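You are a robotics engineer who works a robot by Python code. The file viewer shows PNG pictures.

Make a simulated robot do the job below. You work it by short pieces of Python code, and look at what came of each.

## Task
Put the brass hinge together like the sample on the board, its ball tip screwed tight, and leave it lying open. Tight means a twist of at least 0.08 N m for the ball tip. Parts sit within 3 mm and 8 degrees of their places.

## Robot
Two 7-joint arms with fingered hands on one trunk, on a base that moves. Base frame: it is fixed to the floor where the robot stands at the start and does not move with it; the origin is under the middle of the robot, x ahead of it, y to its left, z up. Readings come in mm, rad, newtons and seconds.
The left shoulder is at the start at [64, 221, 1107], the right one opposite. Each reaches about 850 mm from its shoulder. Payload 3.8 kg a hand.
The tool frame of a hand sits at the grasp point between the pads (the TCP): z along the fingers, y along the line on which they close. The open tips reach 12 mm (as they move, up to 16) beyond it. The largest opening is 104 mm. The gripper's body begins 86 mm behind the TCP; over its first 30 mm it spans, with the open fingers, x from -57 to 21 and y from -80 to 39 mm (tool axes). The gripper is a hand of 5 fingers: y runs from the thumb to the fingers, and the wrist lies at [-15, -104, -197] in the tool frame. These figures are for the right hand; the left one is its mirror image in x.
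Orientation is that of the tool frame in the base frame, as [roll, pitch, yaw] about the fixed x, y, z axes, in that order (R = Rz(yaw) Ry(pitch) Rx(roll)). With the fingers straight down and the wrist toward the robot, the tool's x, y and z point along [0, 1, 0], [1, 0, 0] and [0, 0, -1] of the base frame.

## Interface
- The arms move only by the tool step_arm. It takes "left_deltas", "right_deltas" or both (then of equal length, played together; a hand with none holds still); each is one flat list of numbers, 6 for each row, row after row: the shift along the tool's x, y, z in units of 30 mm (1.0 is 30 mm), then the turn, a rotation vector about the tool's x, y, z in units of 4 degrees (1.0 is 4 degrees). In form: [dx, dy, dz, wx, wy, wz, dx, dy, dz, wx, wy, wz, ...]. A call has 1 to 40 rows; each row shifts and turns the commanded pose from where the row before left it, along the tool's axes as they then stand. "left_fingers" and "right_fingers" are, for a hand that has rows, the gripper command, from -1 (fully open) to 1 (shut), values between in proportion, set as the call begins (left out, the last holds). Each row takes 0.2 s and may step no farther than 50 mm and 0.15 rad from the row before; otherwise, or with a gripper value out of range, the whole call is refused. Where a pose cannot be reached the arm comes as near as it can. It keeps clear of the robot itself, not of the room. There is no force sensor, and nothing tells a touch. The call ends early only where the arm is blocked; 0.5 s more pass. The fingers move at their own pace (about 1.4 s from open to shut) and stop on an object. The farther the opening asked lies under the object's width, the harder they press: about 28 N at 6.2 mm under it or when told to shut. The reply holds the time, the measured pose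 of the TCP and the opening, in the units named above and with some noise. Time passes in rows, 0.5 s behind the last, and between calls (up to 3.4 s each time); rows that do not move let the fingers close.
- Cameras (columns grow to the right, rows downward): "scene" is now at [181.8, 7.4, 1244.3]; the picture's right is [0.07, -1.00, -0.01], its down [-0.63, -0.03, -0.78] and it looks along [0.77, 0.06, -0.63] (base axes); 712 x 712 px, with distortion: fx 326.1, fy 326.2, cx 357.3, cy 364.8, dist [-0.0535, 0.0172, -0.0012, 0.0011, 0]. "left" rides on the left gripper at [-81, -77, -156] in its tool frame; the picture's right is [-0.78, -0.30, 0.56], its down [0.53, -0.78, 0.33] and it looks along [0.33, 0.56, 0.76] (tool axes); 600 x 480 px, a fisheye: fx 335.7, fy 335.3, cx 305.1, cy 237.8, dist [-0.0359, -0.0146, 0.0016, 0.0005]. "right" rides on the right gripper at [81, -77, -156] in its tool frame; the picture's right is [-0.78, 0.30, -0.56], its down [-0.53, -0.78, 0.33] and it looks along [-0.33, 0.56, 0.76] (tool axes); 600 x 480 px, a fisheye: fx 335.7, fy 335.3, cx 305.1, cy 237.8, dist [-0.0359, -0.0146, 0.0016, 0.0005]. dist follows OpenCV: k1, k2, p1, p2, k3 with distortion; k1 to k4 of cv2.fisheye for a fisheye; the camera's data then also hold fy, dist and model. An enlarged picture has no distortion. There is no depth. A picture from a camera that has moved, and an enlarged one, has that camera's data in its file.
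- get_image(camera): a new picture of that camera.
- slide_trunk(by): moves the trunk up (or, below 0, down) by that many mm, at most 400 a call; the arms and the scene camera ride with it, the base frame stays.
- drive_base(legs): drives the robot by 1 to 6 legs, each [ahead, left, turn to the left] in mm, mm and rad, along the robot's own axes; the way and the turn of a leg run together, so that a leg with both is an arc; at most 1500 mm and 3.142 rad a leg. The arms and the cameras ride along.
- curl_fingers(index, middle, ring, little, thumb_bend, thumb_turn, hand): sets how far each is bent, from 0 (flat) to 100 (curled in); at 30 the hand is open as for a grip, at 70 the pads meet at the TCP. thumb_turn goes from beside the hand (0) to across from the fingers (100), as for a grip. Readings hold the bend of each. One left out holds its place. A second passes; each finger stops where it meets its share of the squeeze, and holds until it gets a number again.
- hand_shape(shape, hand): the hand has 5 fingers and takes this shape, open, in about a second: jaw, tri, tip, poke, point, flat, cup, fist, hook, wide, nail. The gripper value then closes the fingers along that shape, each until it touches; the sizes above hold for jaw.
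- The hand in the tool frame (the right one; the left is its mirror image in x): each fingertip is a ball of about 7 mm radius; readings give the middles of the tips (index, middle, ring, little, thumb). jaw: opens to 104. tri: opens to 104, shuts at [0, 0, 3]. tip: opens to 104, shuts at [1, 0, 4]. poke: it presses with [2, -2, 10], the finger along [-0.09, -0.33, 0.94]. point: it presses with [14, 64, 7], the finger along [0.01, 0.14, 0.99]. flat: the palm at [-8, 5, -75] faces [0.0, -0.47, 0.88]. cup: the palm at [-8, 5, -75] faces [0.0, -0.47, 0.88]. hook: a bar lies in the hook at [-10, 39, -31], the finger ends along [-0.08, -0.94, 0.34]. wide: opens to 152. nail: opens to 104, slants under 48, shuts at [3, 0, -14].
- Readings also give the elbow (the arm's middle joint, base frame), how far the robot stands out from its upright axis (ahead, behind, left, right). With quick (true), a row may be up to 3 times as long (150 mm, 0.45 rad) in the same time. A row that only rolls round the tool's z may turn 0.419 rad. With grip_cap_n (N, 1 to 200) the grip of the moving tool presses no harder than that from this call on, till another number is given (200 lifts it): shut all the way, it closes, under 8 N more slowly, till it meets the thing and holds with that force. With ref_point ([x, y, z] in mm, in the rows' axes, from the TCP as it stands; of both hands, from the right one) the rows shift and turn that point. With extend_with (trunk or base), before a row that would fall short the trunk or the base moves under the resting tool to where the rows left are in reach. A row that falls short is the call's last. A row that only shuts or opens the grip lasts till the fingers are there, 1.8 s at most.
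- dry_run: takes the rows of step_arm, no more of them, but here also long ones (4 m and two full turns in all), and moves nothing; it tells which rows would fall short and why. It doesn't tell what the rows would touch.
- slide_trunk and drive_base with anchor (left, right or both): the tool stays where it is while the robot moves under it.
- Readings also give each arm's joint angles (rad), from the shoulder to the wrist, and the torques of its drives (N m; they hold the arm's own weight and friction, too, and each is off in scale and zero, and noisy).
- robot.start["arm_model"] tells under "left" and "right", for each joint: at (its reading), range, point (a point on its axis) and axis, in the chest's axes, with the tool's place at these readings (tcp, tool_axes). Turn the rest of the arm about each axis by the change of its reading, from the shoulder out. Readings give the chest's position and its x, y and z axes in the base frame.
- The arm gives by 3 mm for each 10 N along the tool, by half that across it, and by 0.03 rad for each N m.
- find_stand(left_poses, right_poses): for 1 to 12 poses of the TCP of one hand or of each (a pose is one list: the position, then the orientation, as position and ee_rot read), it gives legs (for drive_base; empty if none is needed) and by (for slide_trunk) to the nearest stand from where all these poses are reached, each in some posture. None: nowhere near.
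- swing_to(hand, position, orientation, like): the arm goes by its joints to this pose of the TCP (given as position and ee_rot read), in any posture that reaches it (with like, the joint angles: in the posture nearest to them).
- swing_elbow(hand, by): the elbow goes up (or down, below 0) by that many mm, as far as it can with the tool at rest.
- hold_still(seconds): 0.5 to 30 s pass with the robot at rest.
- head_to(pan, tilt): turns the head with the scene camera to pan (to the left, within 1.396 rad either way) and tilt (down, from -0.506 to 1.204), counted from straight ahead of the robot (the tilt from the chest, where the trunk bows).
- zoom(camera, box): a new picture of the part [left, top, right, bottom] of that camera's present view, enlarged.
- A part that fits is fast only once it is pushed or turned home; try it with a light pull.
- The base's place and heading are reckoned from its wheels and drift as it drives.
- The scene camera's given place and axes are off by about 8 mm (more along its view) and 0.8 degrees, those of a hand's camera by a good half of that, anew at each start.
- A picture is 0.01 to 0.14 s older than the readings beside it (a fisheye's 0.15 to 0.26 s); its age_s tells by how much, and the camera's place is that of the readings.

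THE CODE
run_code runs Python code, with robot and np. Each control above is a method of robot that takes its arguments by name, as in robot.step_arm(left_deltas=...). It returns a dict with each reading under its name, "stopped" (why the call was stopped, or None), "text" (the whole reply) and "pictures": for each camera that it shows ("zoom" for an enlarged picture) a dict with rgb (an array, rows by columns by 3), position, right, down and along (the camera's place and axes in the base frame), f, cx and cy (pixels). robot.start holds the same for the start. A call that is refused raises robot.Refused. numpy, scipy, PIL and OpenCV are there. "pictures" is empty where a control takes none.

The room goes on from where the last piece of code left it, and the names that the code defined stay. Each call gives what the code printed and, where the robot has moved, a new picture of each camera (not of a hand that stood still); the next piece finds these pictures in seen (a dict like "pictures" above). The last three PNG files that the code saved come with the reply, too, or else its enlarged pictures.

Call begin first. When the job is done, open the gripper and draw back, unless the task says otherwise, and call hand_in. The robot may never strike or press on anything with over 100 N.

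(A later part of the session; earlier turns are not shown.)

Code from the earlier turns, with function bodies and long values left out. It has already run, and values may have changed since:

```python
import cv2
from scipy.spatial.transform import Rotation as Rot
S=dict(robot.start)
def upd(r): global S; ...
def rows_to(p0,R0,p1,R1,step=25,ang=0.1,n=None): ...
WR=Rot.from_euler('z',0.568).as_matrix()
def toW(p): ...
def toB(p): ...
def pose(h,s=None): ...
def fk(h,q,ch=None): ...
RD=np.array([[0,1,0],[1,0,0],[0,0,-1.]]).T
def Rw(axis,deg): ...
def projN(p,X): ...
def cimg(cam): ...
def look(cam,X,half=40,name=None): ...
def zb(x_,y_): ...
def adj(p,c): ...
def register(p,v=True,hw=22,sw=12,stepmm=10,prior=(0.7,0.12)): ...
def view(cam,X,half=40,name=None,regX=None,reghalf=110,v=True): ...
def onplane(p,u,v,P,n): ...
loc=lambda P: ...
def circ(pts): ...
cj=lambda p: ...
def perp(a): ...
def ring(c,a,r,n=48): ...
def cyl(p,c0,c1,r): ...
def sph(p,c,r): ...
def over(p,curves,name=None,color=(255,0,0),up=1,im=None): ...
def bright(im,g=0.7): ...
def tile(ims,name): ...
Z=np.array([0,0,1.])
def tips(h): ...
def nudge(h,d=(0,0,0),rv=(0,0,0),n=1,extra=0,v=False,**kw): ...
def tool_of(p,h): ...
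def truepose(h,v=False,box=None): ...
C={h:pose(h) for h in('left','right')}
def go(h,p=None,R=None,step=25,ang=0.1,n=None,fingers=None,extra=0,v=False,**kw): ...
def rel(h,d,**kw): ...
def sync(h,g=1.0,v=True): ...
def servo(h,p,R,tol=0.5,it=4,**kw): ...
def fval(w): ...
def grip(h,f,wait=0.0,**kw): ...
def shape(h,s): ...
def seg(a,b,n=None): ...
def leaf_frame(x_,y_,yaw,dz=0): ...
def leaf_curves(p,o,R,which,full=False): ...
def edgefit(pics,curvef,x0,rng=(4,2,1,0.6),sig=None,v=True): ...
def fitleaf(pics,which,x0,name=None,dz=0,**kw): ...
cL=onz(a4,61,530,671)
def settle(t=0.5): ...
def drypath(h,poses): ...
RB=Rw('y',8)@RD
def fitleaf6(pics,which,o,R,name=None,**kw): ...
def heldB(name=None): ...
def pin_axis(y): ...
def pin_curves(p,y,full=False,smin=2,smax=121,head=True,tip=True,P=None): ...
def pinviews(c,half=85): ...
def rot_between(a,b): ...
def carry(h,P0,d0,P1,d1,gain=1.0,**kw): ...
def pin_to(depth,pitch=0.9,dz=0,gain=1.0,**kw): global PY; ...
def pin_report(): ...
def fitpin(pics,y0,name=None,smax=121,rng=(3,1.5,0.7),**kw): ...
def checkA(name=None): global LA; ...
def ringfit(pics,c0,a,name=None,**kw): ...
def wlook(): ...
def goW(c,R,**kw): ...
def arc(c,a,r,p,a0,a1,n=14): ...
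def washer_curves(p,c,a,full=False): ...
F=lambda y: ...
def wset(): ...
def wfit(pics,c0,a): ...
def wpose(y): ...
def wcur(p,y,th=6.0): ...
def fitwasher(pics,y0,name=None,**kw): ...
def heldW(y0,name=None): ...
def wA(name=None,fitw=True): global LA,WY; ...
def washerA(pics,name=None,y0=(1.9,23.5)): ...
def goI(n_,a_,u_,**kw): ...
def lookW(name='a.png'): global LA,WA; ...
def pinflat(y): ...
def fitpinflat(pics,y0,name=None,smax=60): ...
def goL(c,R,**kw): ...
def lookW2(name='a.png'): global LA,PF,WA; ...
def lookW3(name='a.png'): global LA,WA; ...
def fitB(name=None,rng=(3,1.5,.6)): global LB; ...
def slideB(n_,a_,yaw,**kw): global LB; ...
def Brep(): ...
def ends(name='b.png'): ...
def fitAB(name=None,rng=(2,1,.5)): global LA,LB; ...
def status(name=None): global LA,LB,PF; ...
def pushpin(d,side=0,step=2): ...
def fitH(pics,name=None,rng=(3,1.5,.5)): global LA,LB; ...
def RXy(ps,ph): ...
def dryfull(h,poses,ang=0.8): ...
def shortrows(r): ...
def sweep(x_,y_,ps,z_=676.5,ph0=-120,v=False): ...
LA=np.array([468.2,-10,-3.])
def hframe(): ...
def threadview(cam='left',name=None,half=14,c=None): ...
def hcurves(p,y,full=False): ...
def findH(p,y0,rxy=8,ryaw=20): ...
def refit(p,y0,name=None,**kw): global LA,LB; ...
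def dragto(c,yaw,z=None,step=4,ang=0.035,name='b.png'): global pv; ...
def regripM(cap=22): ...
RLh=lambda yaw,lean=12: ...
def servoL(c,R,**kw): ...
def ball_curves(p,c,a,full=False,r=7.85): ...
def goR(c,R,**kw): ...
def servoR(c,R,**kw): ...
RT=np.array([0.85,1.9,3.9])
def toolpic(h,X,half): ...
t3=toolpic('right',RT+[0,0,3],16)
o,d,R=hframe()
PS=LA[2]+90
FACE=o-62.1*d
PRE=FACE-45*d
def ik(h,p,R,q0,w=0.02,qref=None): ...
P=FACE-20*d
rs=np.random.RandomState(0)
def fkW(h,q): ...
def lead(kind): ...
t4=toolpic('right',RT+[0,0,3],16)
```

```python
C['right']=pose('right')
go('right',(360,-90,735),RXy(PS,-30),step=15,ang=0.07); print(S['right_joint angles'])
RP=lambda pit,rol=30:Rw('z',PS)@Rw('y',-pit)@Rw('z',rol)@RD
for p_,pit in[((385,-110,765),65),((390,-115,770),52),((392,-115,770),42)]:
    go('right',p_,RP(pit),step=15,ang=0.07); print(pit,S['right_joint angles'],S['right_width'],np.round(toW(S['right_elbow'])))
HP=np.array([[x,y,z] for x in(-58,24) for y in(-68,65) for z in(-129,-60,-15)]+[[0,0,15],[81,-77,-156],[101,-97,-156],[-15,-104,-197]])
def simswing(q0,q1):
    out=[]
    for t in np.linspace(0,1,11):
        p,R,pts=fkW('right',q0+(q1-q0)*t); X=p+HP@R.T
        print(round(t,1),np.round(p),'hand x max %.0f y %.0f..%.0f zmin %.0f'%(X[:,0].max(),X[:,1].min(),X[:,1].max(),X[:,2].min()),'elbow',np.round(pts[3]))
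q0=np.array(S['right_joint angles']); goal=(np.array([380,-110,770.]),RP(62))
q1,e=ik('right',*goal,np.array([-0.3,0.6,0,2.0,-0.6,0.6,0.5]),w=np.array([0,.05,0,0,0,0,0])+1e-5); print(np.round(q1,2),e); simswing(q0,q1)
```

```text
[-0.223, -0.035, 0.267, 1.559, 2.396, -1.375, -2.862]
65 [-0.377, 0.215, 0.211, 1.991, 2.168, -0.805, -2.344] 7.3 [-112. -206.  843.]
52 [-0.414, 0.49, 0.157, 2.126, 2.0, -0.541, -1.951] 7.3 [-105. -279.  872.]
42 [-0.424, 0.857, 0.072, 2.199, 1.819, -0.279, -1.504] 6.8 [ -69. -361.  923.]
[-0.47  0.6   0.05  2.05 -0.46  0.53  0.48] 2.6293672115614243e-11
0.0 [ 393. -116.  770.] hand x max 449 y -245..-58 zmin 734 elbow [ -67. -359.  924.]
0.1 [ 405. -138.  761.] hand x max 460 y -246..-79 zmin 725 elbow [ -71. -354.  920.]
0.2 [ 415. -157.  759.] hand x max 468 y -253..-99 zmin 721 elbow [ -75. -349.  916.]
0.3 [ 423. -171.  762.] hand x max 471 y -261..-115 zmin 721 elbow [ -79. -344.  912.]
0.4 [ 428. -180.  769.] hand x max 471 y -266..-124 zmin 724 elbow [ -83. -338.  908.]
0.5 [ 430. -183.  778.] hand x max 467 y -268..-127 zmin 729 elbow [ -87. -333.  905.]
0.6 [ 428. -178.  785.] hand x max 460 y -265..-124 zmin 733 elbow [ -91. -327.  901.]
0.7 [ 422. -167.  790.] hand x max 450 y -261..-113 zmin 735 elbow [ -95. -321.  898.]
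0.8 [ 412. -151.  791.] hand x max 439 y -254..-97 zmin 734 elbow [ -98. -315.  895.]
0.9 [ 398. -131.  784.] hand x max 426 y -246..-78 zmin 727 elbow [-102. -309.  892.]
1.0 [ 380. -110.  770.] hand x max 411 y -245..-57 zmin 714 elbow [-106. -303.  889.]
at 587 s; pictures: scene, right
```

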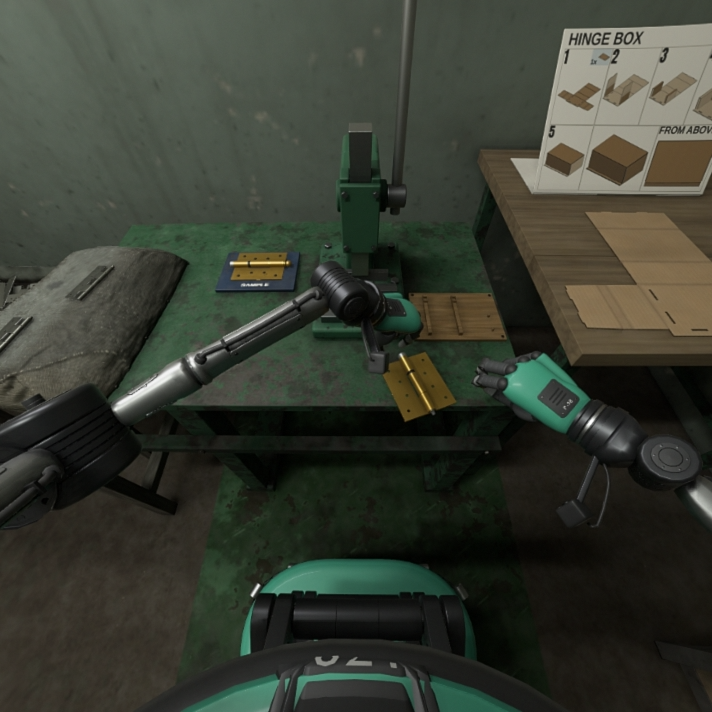

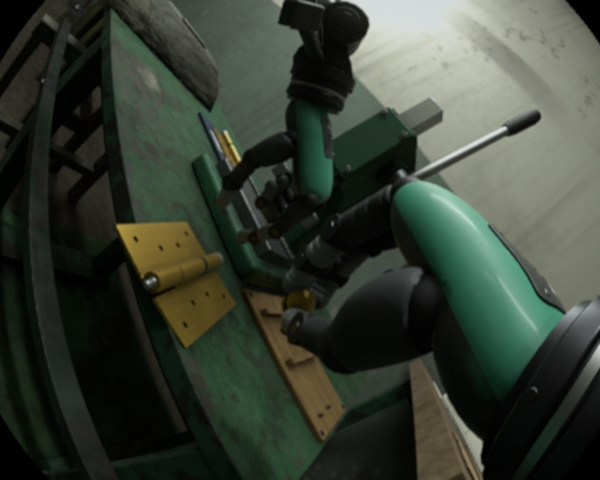

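```python
go('right',(378,-95,772),RP(38),step=15,ang=0.07); q0=np.array(S['right_joint angles']); print(q0)
goal=(np.array([365,-90,770.]),RP(60))
q1,e=ik('right',*goal,np.array([-0.3,0.6,0,2.0,-0.6,0.6,0.5]),w=np.array([0,.05,0,0,0,0,0])+1e-5); print(np.round(q1,2),e)
dm=1e9
for t in np.linspace(0,1,21):
    p,R,pts=fkW('right',q0+(q1-q0)*t); X=p+HP@R.T
    dd=np.linalg.norm(np.stack([np.maximum(432-X[:,0],0),np.maximum(X[:,1]+268,0),np.maximum(np.abs(X[:,2]-781)-16,0)],1),axis=1).min(); dm=min(dm,dd)
print('table clearance',dm)
if dm>50:
    r=upd(robot.swing_to(hand='right',position=toB(goal[0]).tolist(),orientation=Rot.from_matrix(WR@goal[1]).as_euler('xyz').tolist(),like=q1.tolist()))
    C['right']=pose('right'); print(r['text'].split('\n')[0],S['right_joint angles'],S['right_width'],np.round(C['right'][0],1))
```

```text
[-0.433  1.004  0.005  2.281  1.319 -0.18  -0.906]
[-0.51  0.6   0.02  2.13 -0.49  0.46  0.48] 3.1499219598755355e-11
table clearance 63.63349269564722
clock: 591.1 [-0.518, 0.611, 0.024, 2.129, -0.475, 0.454, 0.468] 7.2 [364.1 -90.3 770.3]
at 591 s; pictures: scene, right
```

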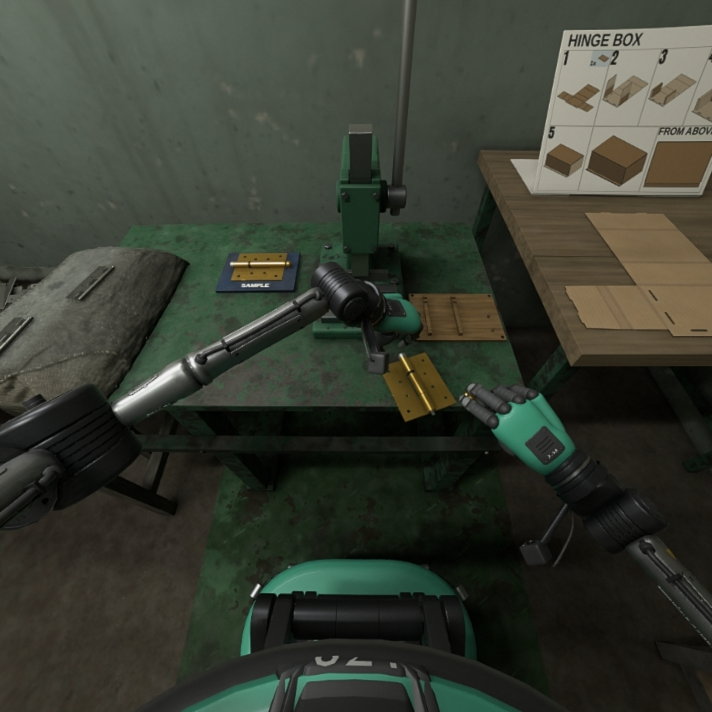

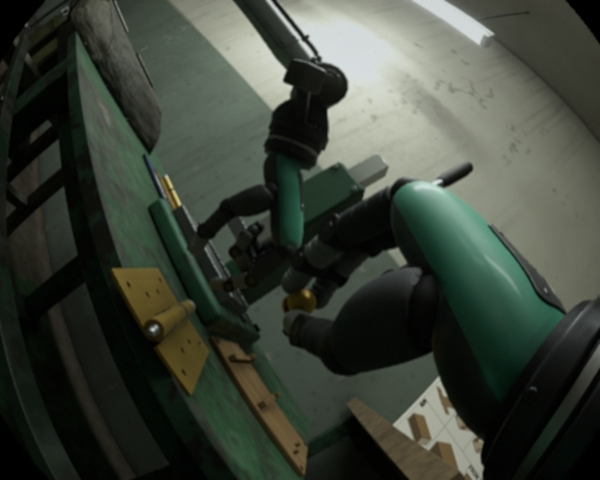

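```python
RT=np.array([0.85,1.9,3.2])
PRE=FACE-38*d
goR((355,-75,720),RXy(PS,-45),step=15,ang=0.07); print(S['right_joint angles'])
goR(PRE,RXy(PS,-60),step=15,ang=0.07); print(S['right_joint angles'])
PH=-60
def rollto(c,ph,c0=None,dph=6,**kw):
    "roll about the ball axis, the ball centre going straight to c"
    global PH
    p0,R0=C['right']; c0=p0+R0@RT; n=max(1,int(np.ceil(abs(ph-PH)/dph))); rows=[]; Ra=R0; pa=p0
    for i in range(1,n+1):
        Rb=RB(PH+(ph-PH)*i/n); pb=c0+(np.array(c)-c0)*i/n-Rb@RT; rows+=rows_to(pa,Ra,pb,Rb,n=1); pa,Ra=pb,Rb
    for i in range(0,len(rows),240):
        r=upd(robot.step_arm(right_deltas=rows[i:i+240],**kw))
        bad=[l for l in r['text'].split('\n') if 'short' in l or 'block' in l]
        if r['stopped'] or bad: print(bad); C['right']=pose('right'); raise RuntimeError('short')
    C['right']=(pa,Ra); PH=ph
RB=lambda ph:RXy(PS,ph)
for ph in(-90,-120,-140,-150):
    rollto(PRE,ph); p,R=pose('right'); print(ph,S['right_joint angles'],np.round(p+R@RT-PRE,1),np.round(toW(S['right_elbow'])))
```

```text
[-0.267, 0.293, -0.017, 1.56, -0.499, 1.222, -0.12]
[-0.199, 0.295, -0.056, 1.45, -0.642, 1.216, -0.319]
-90 [-0.293, 0.401, -0.051, 1.695, -0.913, 0.96, -0.494] [2.1 1.  0.5] [ -81. -246.  846.]
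-120 [-0.38, 0.511, -0.096, 1.925, -1.292, 0.641, -0.539] [2.  1.2 0.7] [ -99. -277.  866.]
-140 [-0.408, 0.614, -0.183, 2.051, -1.773, 0.408, -0.318] [0.4 0.9 0.4] [ -94. -301.  880.]
-150 [-0.431, 0.534, -0.169, 2.098, -2.147, 0.443, -0.171] [ 0.5 -0.6 -0.3] [-108. -280.  875.]
at 600 s; pictures: scene, right
```

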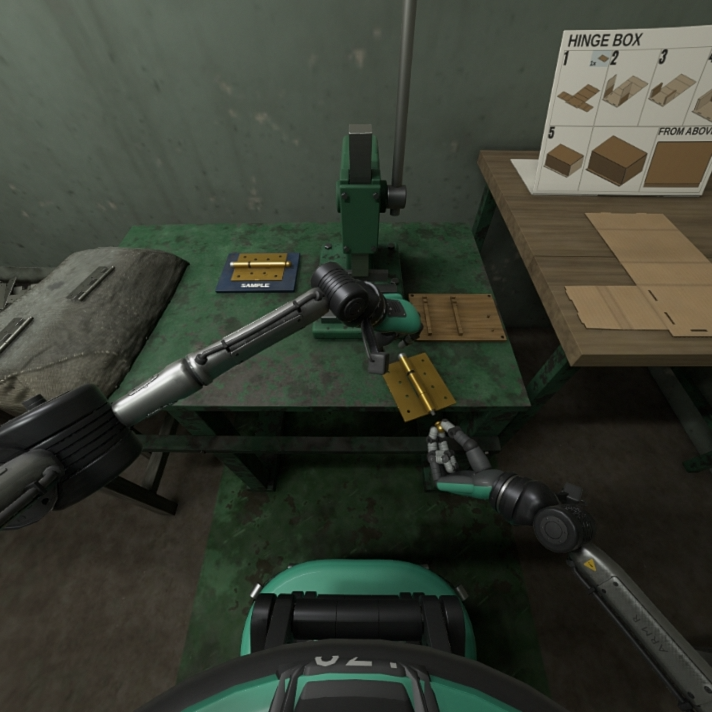

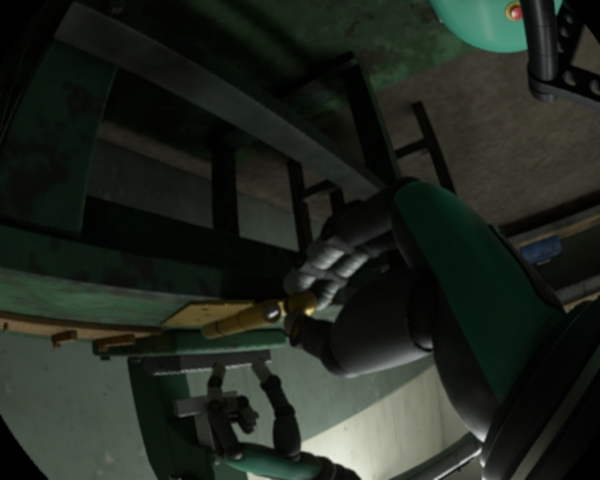

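```python
pv=view('left',[470,-20,672],90); fitH([pv]); o,d,R=hframe()
G=o+67.4*d; G[2]=zb(*G[:2])+8.5; Rh=RLh(LA[2])
servoL(G+[0,0,12],Rh,it=2,step=12)
servoL(G+[0,0,2.5],Rh,it=2,step=5)
goL(G,Rh,step=3); settle(); t,dd=sync('left',g=0)
grip('left',1,wait=0.5,grip_cap_n=12); sync('left',g=0)
pv=view('left',[470,-20,672],90); fitH([pv]); o,d,R=hframe(); FACE=o-62.1*d
X=FACE-20*d
pl=adj(look('left',X,32),pv['c']); ps=view('scene',X,32,regX=[500,-60,668],reghalf=200); pr=look('right',X,32)
tile([bright(p['rgb']) for p in(pl,ps,pr)],'a.png')
```

```text
reg left 216 shift [0.85 0.  ] c [-0.25  0.64 -1.57 -0.06 -0.12 -0.05] res 0.069
B left end n 0.23 clear 0.17 | right end n 1.07 clear 0.73 | yaw 1.02 A [452.85 -26.16 -69.48]
left servo 2 true [516.68  -3.2  693.31] off [ 0.53 -0.2   0.03] [ 0.06  0.05 -0.01]
left servo 2 true [515.69  -3.53 683.78] off [-0.47 -0.53  0.  ] [ 0.07  0.05 -0.01]
left true [515.81  -3.62 682.74] off [-0.35 -0.62  1.46] [ 0.06  0.01 -0.01]
left width 12.2 [66.0, 94.0, 96.0, 97.0, 65.0, 100.0] [[-1.4, 11.9, 4.0], [8.0, -4.0, -48.9], [0.0, -13.9, 2.9]]
left true [515.89  -3.55 683.15] off [-0.27 -0.55  1.87] [-0.08 -0.06 -0.03]
reg left 370 shift [2.05 1.45] c [-1.28  0.06 -1.8  -0.07 -0.1   0.08] res 0.132
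B left end n 0.27 clear 0.20 | right end n 0.95 clear 0.70 | yaw 0.82 A [452.96 -25.97 -69.57]
reg scene 233 shift [ 0.52 -1.05] c [ 2.73  0.05 -0.22  0.04 -0.15 -0.02] res 0.058
at 607 s; pictures: scene, left, a.png
```

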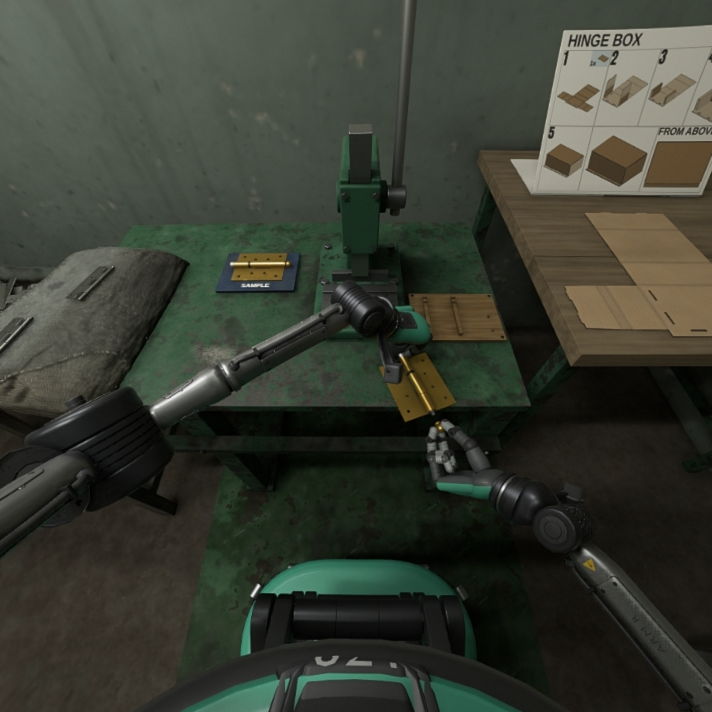

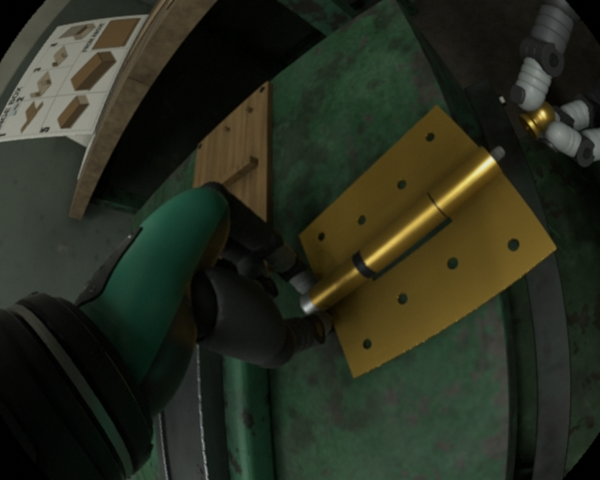

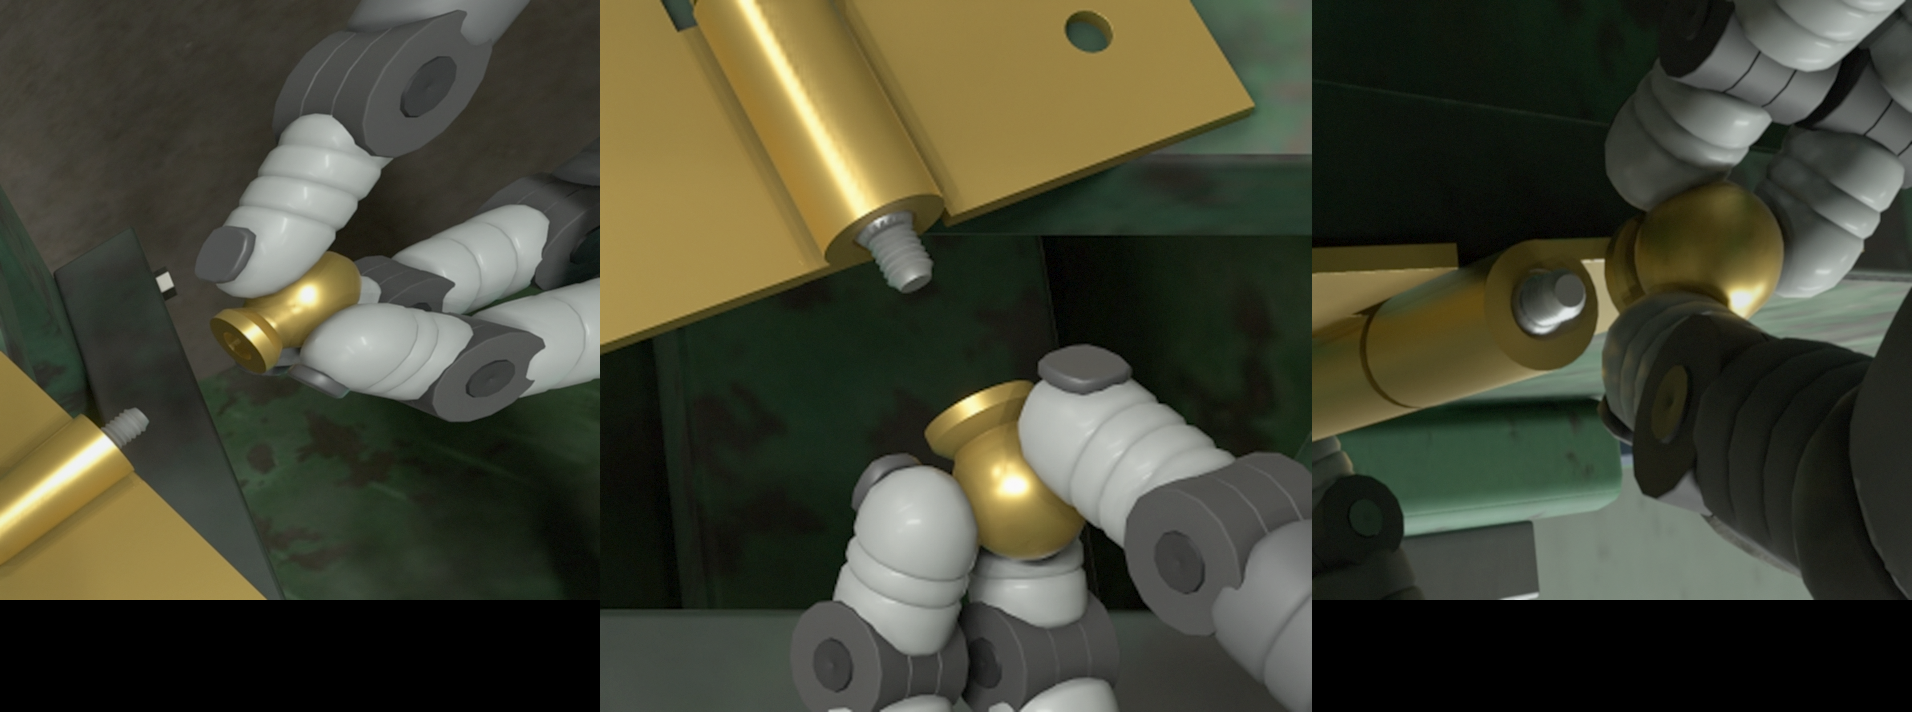

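```python
G[2]+=1.1; goL(G,Rh); settle(); sync('left',g=0); print(S['left_width'])
def axdir(a,b): return Rw('z',a)@Rw('y',-b)@np.array([1.,0,0])   # yaw, elevation
BD=dict(r=7.93,h=10.5,rc=6.9,tc=1.9,rh=3.0)
def bcur(p,y,full=False):
    c=np.array(y[:3]); a=axdir(y[3],y[4]); f=c+BD['h']*a; front=(p['position']-f)@a>0
    cs=sph(p,c,BD['r'])
    if full: return cs+cyl(p,f,f-BD['tc']*a,BD['rc'])+[ring(f,a,BD['rh'])]
    if p.get('cam')=='left': cs+=[ring(f,a,BD['rc']),arc(f-BD['tc']*a,a,BD['rc'],p,-75,75,20)]
    else: cs+=[arc(f,a,BD['rc'],p,-85,85,24),arc(f-BD['tc']*a,a,BD['rc'],p,-85,85,24)]
    return cs
def tcur(p,y,full=False,tip=True):
    f=np.array(y[:3]); a=axdir(y[3],y[4]); c=cyl(p,f,f+25*a,8)
    if full: return cyl(p,f,f+12*a,8)+cyl(p,f,f-(y[5]-1.2)*a,3)+[ring(f-y[5]*a,a,2.1)]
    cs=[arc(f,a,8,p,-88,88,24)]
    if p.get('cam')!='left': cs=[arc(f,a,8,p,-179,179,48)]
    if tip: cs+=[ring(f-y[5]*a,a,2.1,20)] if p.get('cam')!='left' else [arc(f-y[5]*a,a,2.1,p,-88,88,12)]
    return cs
def shots(X,half=24,right=True):
    global cL,cS
    cL=register(look('left',[470,-20,672],90),False); cS=register(look('scene',[500,-60,668],200),False)
    out=[adj(look('left',X,half),cL),adj(look('scene',X,half),cS)]+([look('right',X,half)] if right else [])
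    for p,n in zip(out,('left','scene','right')): p['cam']=n
    return out
P3=shots(FACE-20*d,28)
YT=edgefit(P3[:2],tcur,list(FACE)+[PS,0,7.5],rng=(1,.5,.3),sig=[5,5,5,.05,.05,5])
YB=edgefit(P3[:2],bcur,list(PRE)+[PS,0],rng=(2,1,.5,.3),sig=[9,9,9,9,9])
tile([over(p,bcur(p,YB,True)+tcur(p,YT,True),im=bright(p['rgb'])) for p in P3],'a.png'); print(FACE,PRE)
```

```text
left true [515.74  -2.64 682.85] off [-0.41  0.36  0.47] [-0.09 -0.07 -0.01]
11.0
fit [394.84 -48.62 675.85  20.46   0.     7.55] n 108 inl 0.99
fit [358.73 -61.9  677.9   20.15  -5.26] n 142 inl 0.94
[394.759 -47.643 676.495] [359.093 -60.997 676.495]
at 608 s; pictures: scene, a.png
```

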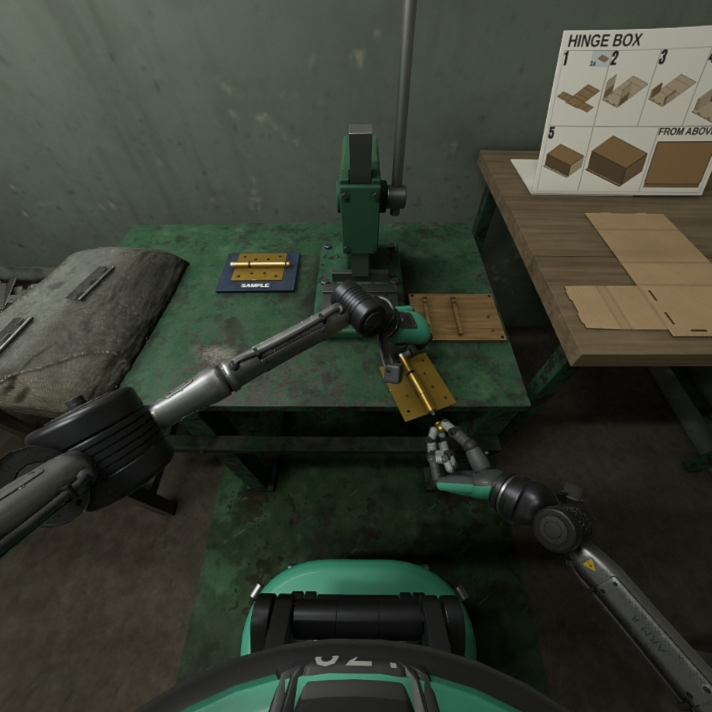

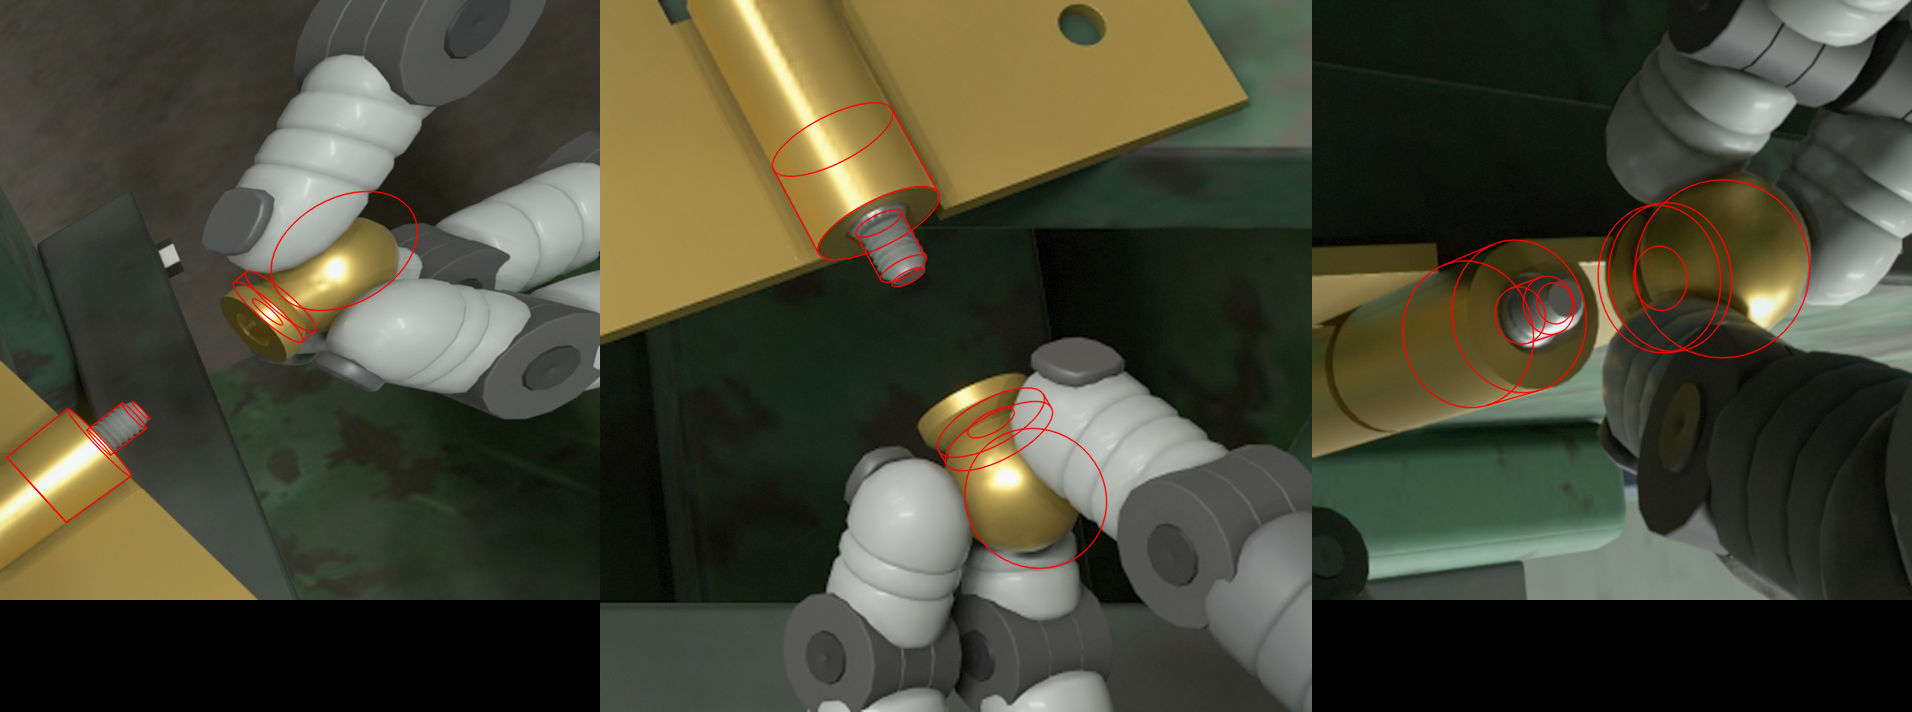

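```python
def coarse(pics,curvef,y0,r=3.5,st=0.5,thr=1.2):
    g_=np.arange(-r,r+.01,st); dd=np.array(np.meshgrid(g_,g_,g_)).reshape(3,-1).T; s=0
    for p in pics:
        g=cv2.GaussianBlur(np.sqrt(p['rgb'].astype(np.float32)),(0,0),1.5)
        gx=cv2.Sobel(g,cv2.CV_32F,1,0); gy=cv2.Sobel(g,cv2.CV_32F,0,1)
        cs=curvef(p,y0); X=np.concatenate(cs); t=np.concatenate([np.gradient(projN(p,c),axis=0) for c in cs]); t/=np.linalg.norm(t,axis=1)[:,None]+1e-9
        uv=projN(p,X[None]+dd[:,None]); H,Wd=g.shape[:2]; u=np.round(uv[...,0]).astype(int).clip(0,Wd-1); v=np.round(uv[...,1]).astype(int).clip(0,H-1)
        m=np.linalg.norm(-gx[v,u]*t[None,:,1,None]+gy[v,u]*t[None,:,0,None],axis=2); s=s+np.minimum(m,6).mean(1)
    y=np.array(y0,float); y[:3]+=dd[s.argmax()]; return y
y=coarse(P3[:2],bcur,list(PRE)+[PS,0]); print(y)
YB=edgefit(P3[:2],bcur,y,rng=(.8,.5,.3),sig=[9,9,9,9,9])
tile([over(p,bcur(p,YB,True)+tcur(p,YT,True),im=bright(p['rgb'])) for p in P3],'a.png')
```

```text
[361.093 -59.997 676.995  20.444   0.   ]
fit [361.13 -60.08 676.66  20.76   2.24] n 185 inl 0.97
at 608 s; pictures: a.png
```

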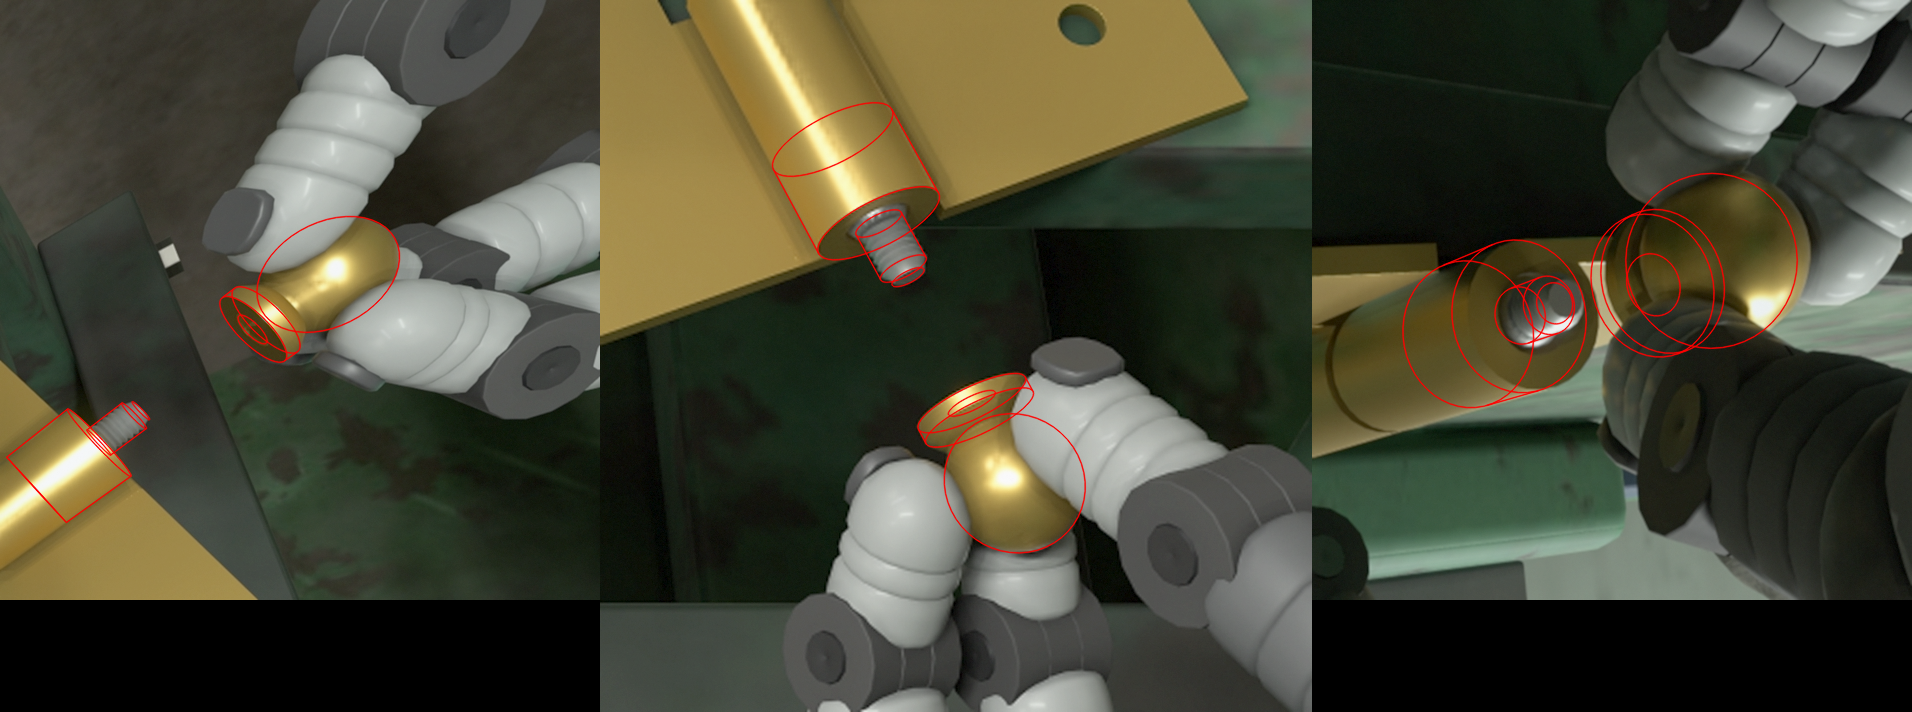

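```python
AX=axdir(PS,0); LF=np.cross(Z,AX); HB=np.stack([AX,LF,Z],1); F0=YT[:3].copy()
def cmdc(): return C['right'][0]+C['right'][1]@RT
OFFB=YB[:3]-cmdc()
def meas(name=None,half=22,right=False,fitT=False):
    global YB,YT,P3,OFFB
    g=cmdc()+OFFB; P3=shots(g+9*AX,half,right)
    y=coarse(P3[:2],bcur,list(g)+[PS,0],r=3); YB=edgefit(P3[:2],bcur,y,rng=(.8,.5,.3),sig=[9,9,9,6,6],v=False)
    if fitT: YT=edgefit(P3[:2],tcur,YT,rng=(.8,.5,.3),sig=[5,5,5,.05,.05,.3],v=False)
    OFFB=YB[:3]-cmdc(); f=YB[:3]+BD['h']*axdir(*YB[3:]); q=HB.T@(f-YT[:3])
    print('ph',PH,'collar gap %.2f lat %.2f up %.2f'%(-q[0],q[1],q[2]),'tilt',np.round(YB[3:]-[PS,0],1),'true-cmd',np.round(HB.T@OFFB,2),'w',S['right_width'],('face',np.round(HB.T@(YT[:3]-F0),2),round(YT[5],2)) if fitT else '')
    ims=[over(p,bcur(p,YB,True)+tcur(p,YT,True),im=bright(p['rgb'])) for p in P3]
    if name: tile(ims,name)
    return ims
C0=F0-25*AX-OFFB
rollto(C0,-155); settle(); rec=[]; ims=[]
for ph in(-150,-120,-90,-60,-30,0):
    rollto(C0,ph); im=meas(); rec.append((ph,HB.T@OFFB,YB[3:]-[PS,0])); ims.append(np.concatenate([cv2.resize(i,(400,400)) for i in im],0))
tile(ims,'a.png'); print(S['right_joint angles'])
```

```text
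ph -150 collar gap 14.31 lat 0.33 up 0.63 tilt [1.2 2.1] true-cmd [2.43 0.26 0.42] w 7.9 
ph -120 collar gap 14.28 lat -0.27 up 0.38 tilt [0.1 2.6] true-cmd [ 2.46 -0.15  0.06] w 7.2 
ph -90 collar gap 14.15 lat -0.40 up 0.83 tilt [-0.4  1.9] true-cmd [ 2.59 -0.16  0.64] w 7.2 
ph -60 collar gap 14.94 lat -1.07 up -0.15 tilt [-0.9 -0.1] true-cmd [ 1.8  -0.75  0.04] w 7.3 
ph -30 collar gap 16.34 lat 1.12 up 2.48 tilt [-0.5 -1. ] true-cmd [0.39 1.37 2.83] w 8.3 
ph 0 collar gap 14.75 lat 1.92 up -0.70 tilt [-3.3 -0.9] true-cmd [ 2.    2.67 -0.37] w 8.3 
[-0.068, 0.215, -0.302, 1.148, 0.068, 1.395, 0.087]
at 618 s; pictures: scene, right
```

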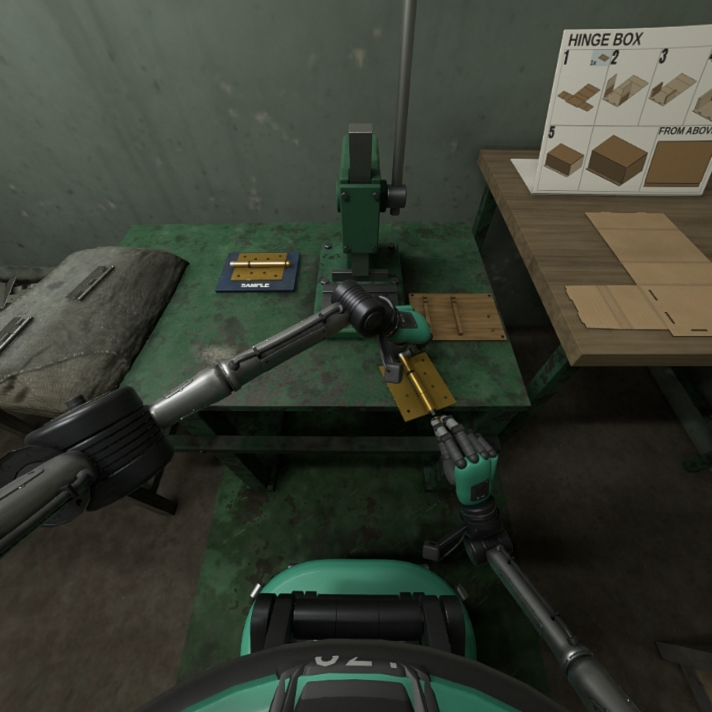

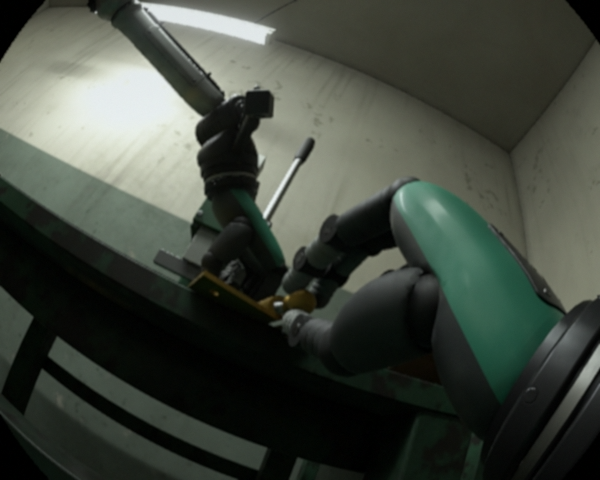

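```python
import os; print(os.getcwd(),[i.shape for i in ims])
tile(ims[:3],'a.png'); tile(ims[3:],'b.png')
```

```text
/workdir/runs/start0 [(800, 400, 3), (800, 400, 3), (800, 400, 3), (800, 400, 3), (800, 400, 3), (800, 400, 3)]
at 618 s; pictures: a.png, b.png
```

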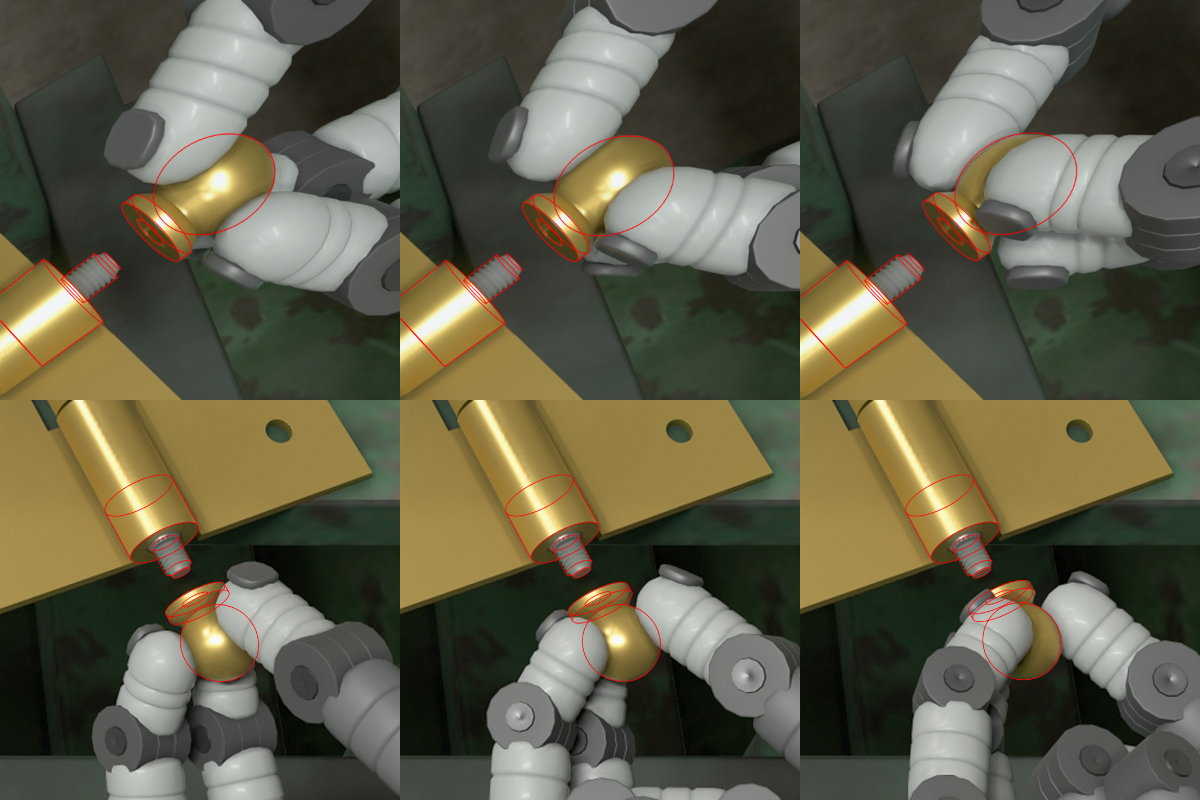

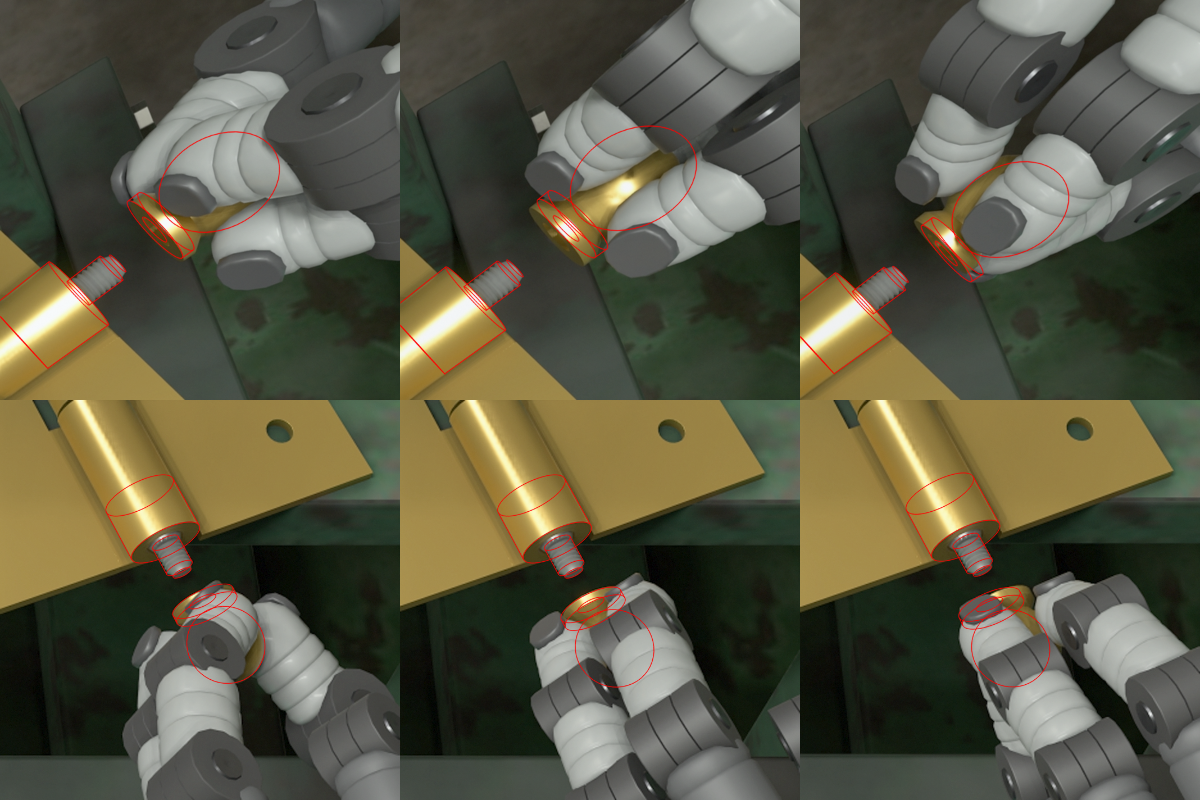

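```python
AT=np.array([-0.029,-0.02,1.]); AT/=np.linalg.norm(AT); QT=rot_between(AT,Z)
RB=lambda ph:RXy(PS,ph)@QT
rollto(C0,-30); rollto(C0,-158); rollto(C0,-155); settle()
OFFB=HB@np.array([2.4,0.2,0.4]); meas(fitT=True)
def aim(gap,lat=0,up=0.15,gain=1.0):
    f=YB[:3]+BD['h']*axdir(*YB[3:]); tgt=YT[:3]+HB@np.array([-gap,lat,up]); return cmdc()+gain*(tgt-f)
goR(aim(9.8),RB(PH),step=2); settle(); meas(fitT=True)
goR(aim(9.0),RB(PH),step=2); settle(); meas('a.png',half=16,right=True,fitT=True); print(S['right_joint angles'])
```

```text
ph -155 collar gap 14.57 lat -0.36 up 1.14 tilt [-0.6  0.8] true-cmd [ 2.19 -0.18  1.04] w 7.6 ('face', array([ 0.03, -0.08, -0.12]), np.float64(7.61))
ph -155 collar gap 9.64 lat 0.23 up 0.24 tilt [-0.6  0.8] true-cmd [2.33 0.1  1.24] w 7.6 ('face', array([ 0.01, -0.03,  0.  ]), np.float64(7.55))
ph -155 collar gap 8.70 lat -0.23 up 0.59 tilt [-0.6  0.9] true-cmd [ 2.64 -0.17  1.58] w 7.5 ('face', array([ 0.03, -0.06, -0.1 ]), np.float64(7.56))
[0.548, 1.173, -1.375, 2.11, -0.613, -0.435, -1.105]
at 629 s; pictures: scene, right, a.png
```

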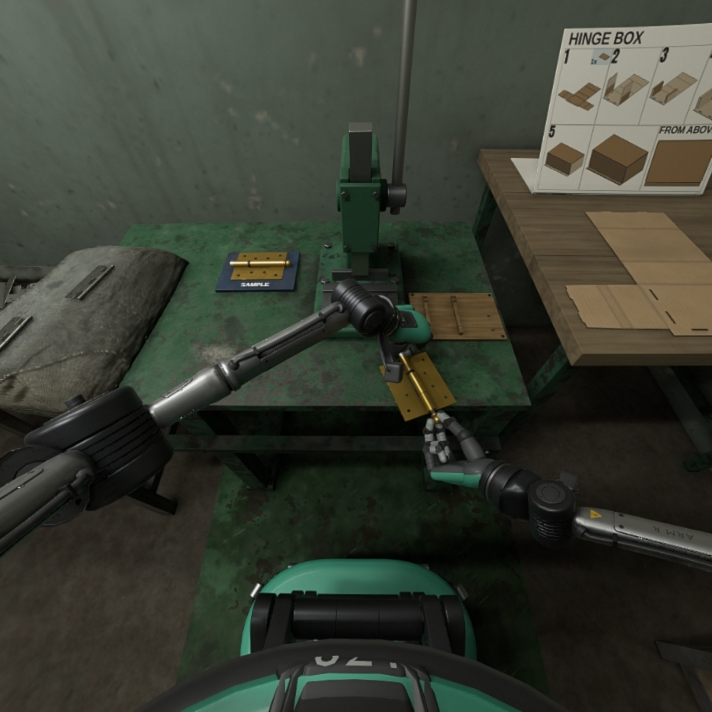

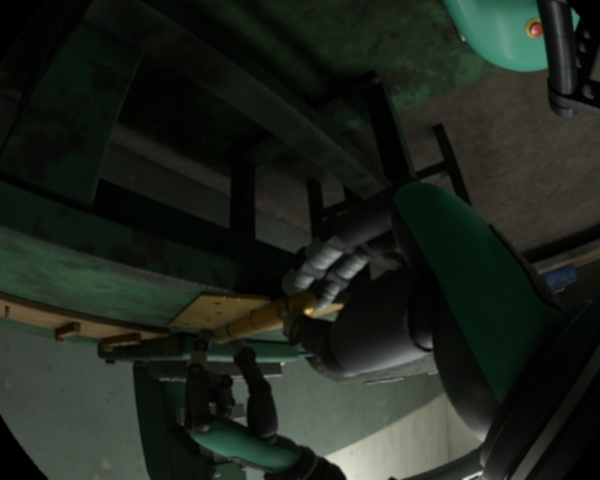

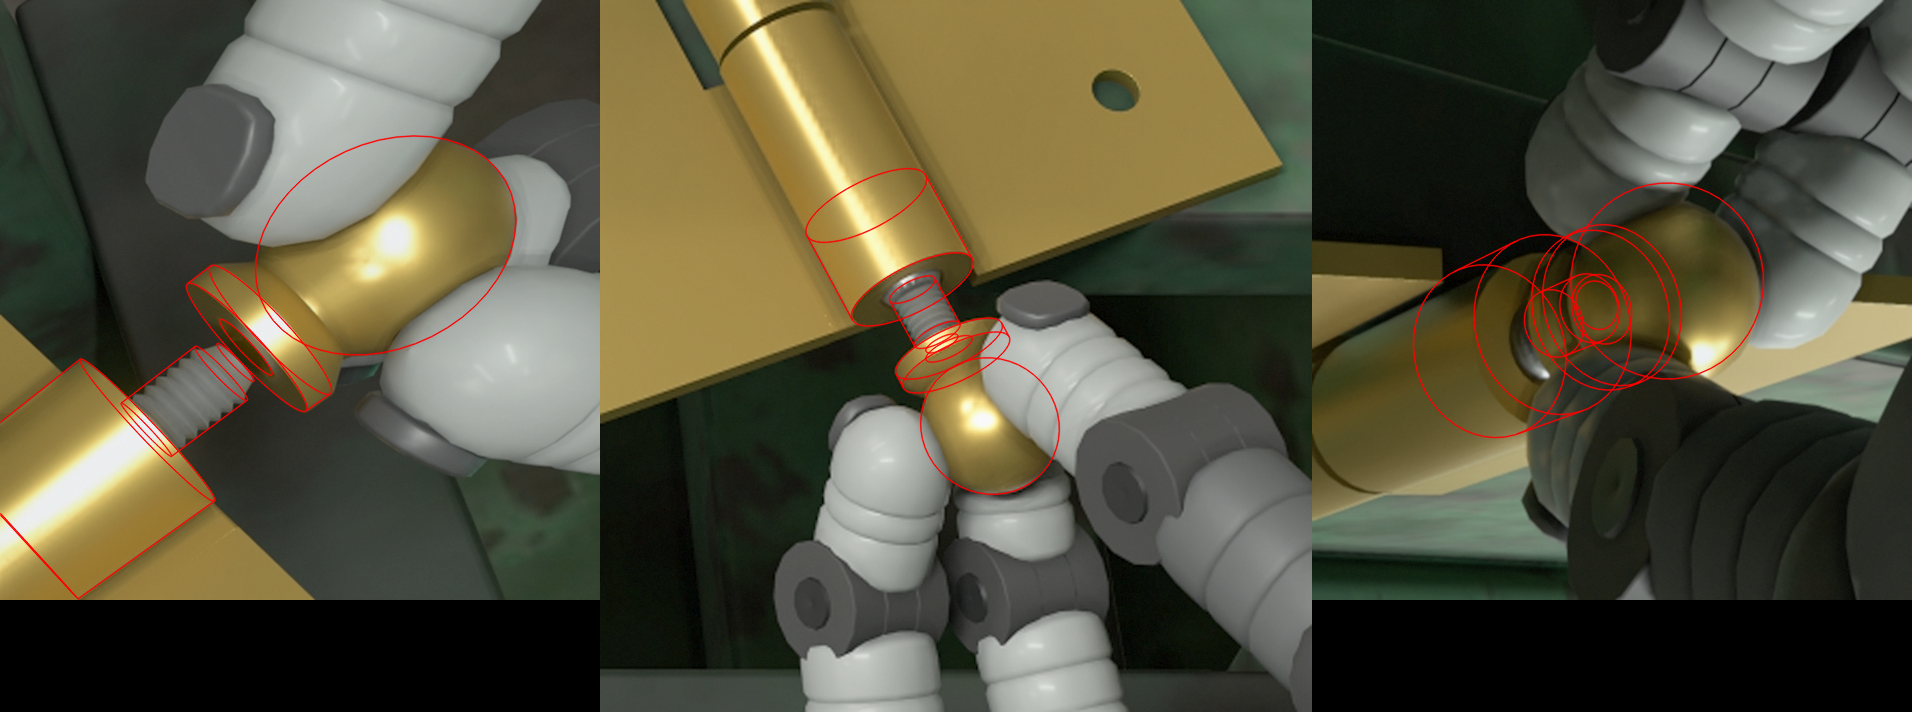

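```python
def dryroll(phs,dph=6):
    p0,R0=C['right']; c0=cmdc(); rows=[]; a=PH; lst=[]
    for ph in phs:
        n=int(np.ceil(abs(ph-a)/dph))
        for i in range(1,n+1):
            Rb=RB(a+(ph-a)*i/n); pb=c0-Rb@RT; rows+=rows_to(p0,R0,pb,Rb,n=1); p0,R0=pb,Rb; lst.append(round(a+(ph-a)*i/n))
        a=ph
    r=robot.dry_run(right_deltas=rows[:240]); sr,t=shortrows(r); print([lst[i-1] for i in sr],t[t.find('('):][:200] if sr else t)
dryroll([60]); dryroll([-330]); print(np.round(toW(S['right_elbow'])))
```

```text
[] every row is in reach
[-237, -242, -248, -254, -260, -266, -272, -278, -283, -289, -295, -301, -307, -312, -318, -324, -330] (row 14: the arm would meet the robot's body; short by 0.0 mm and 0.07 rad; another posture of the arm reaches the last pose; with extend_with the robot looks for a place from which the rows are in re
[  77. -395.  964.]
at 629 s; pictures: scene
```

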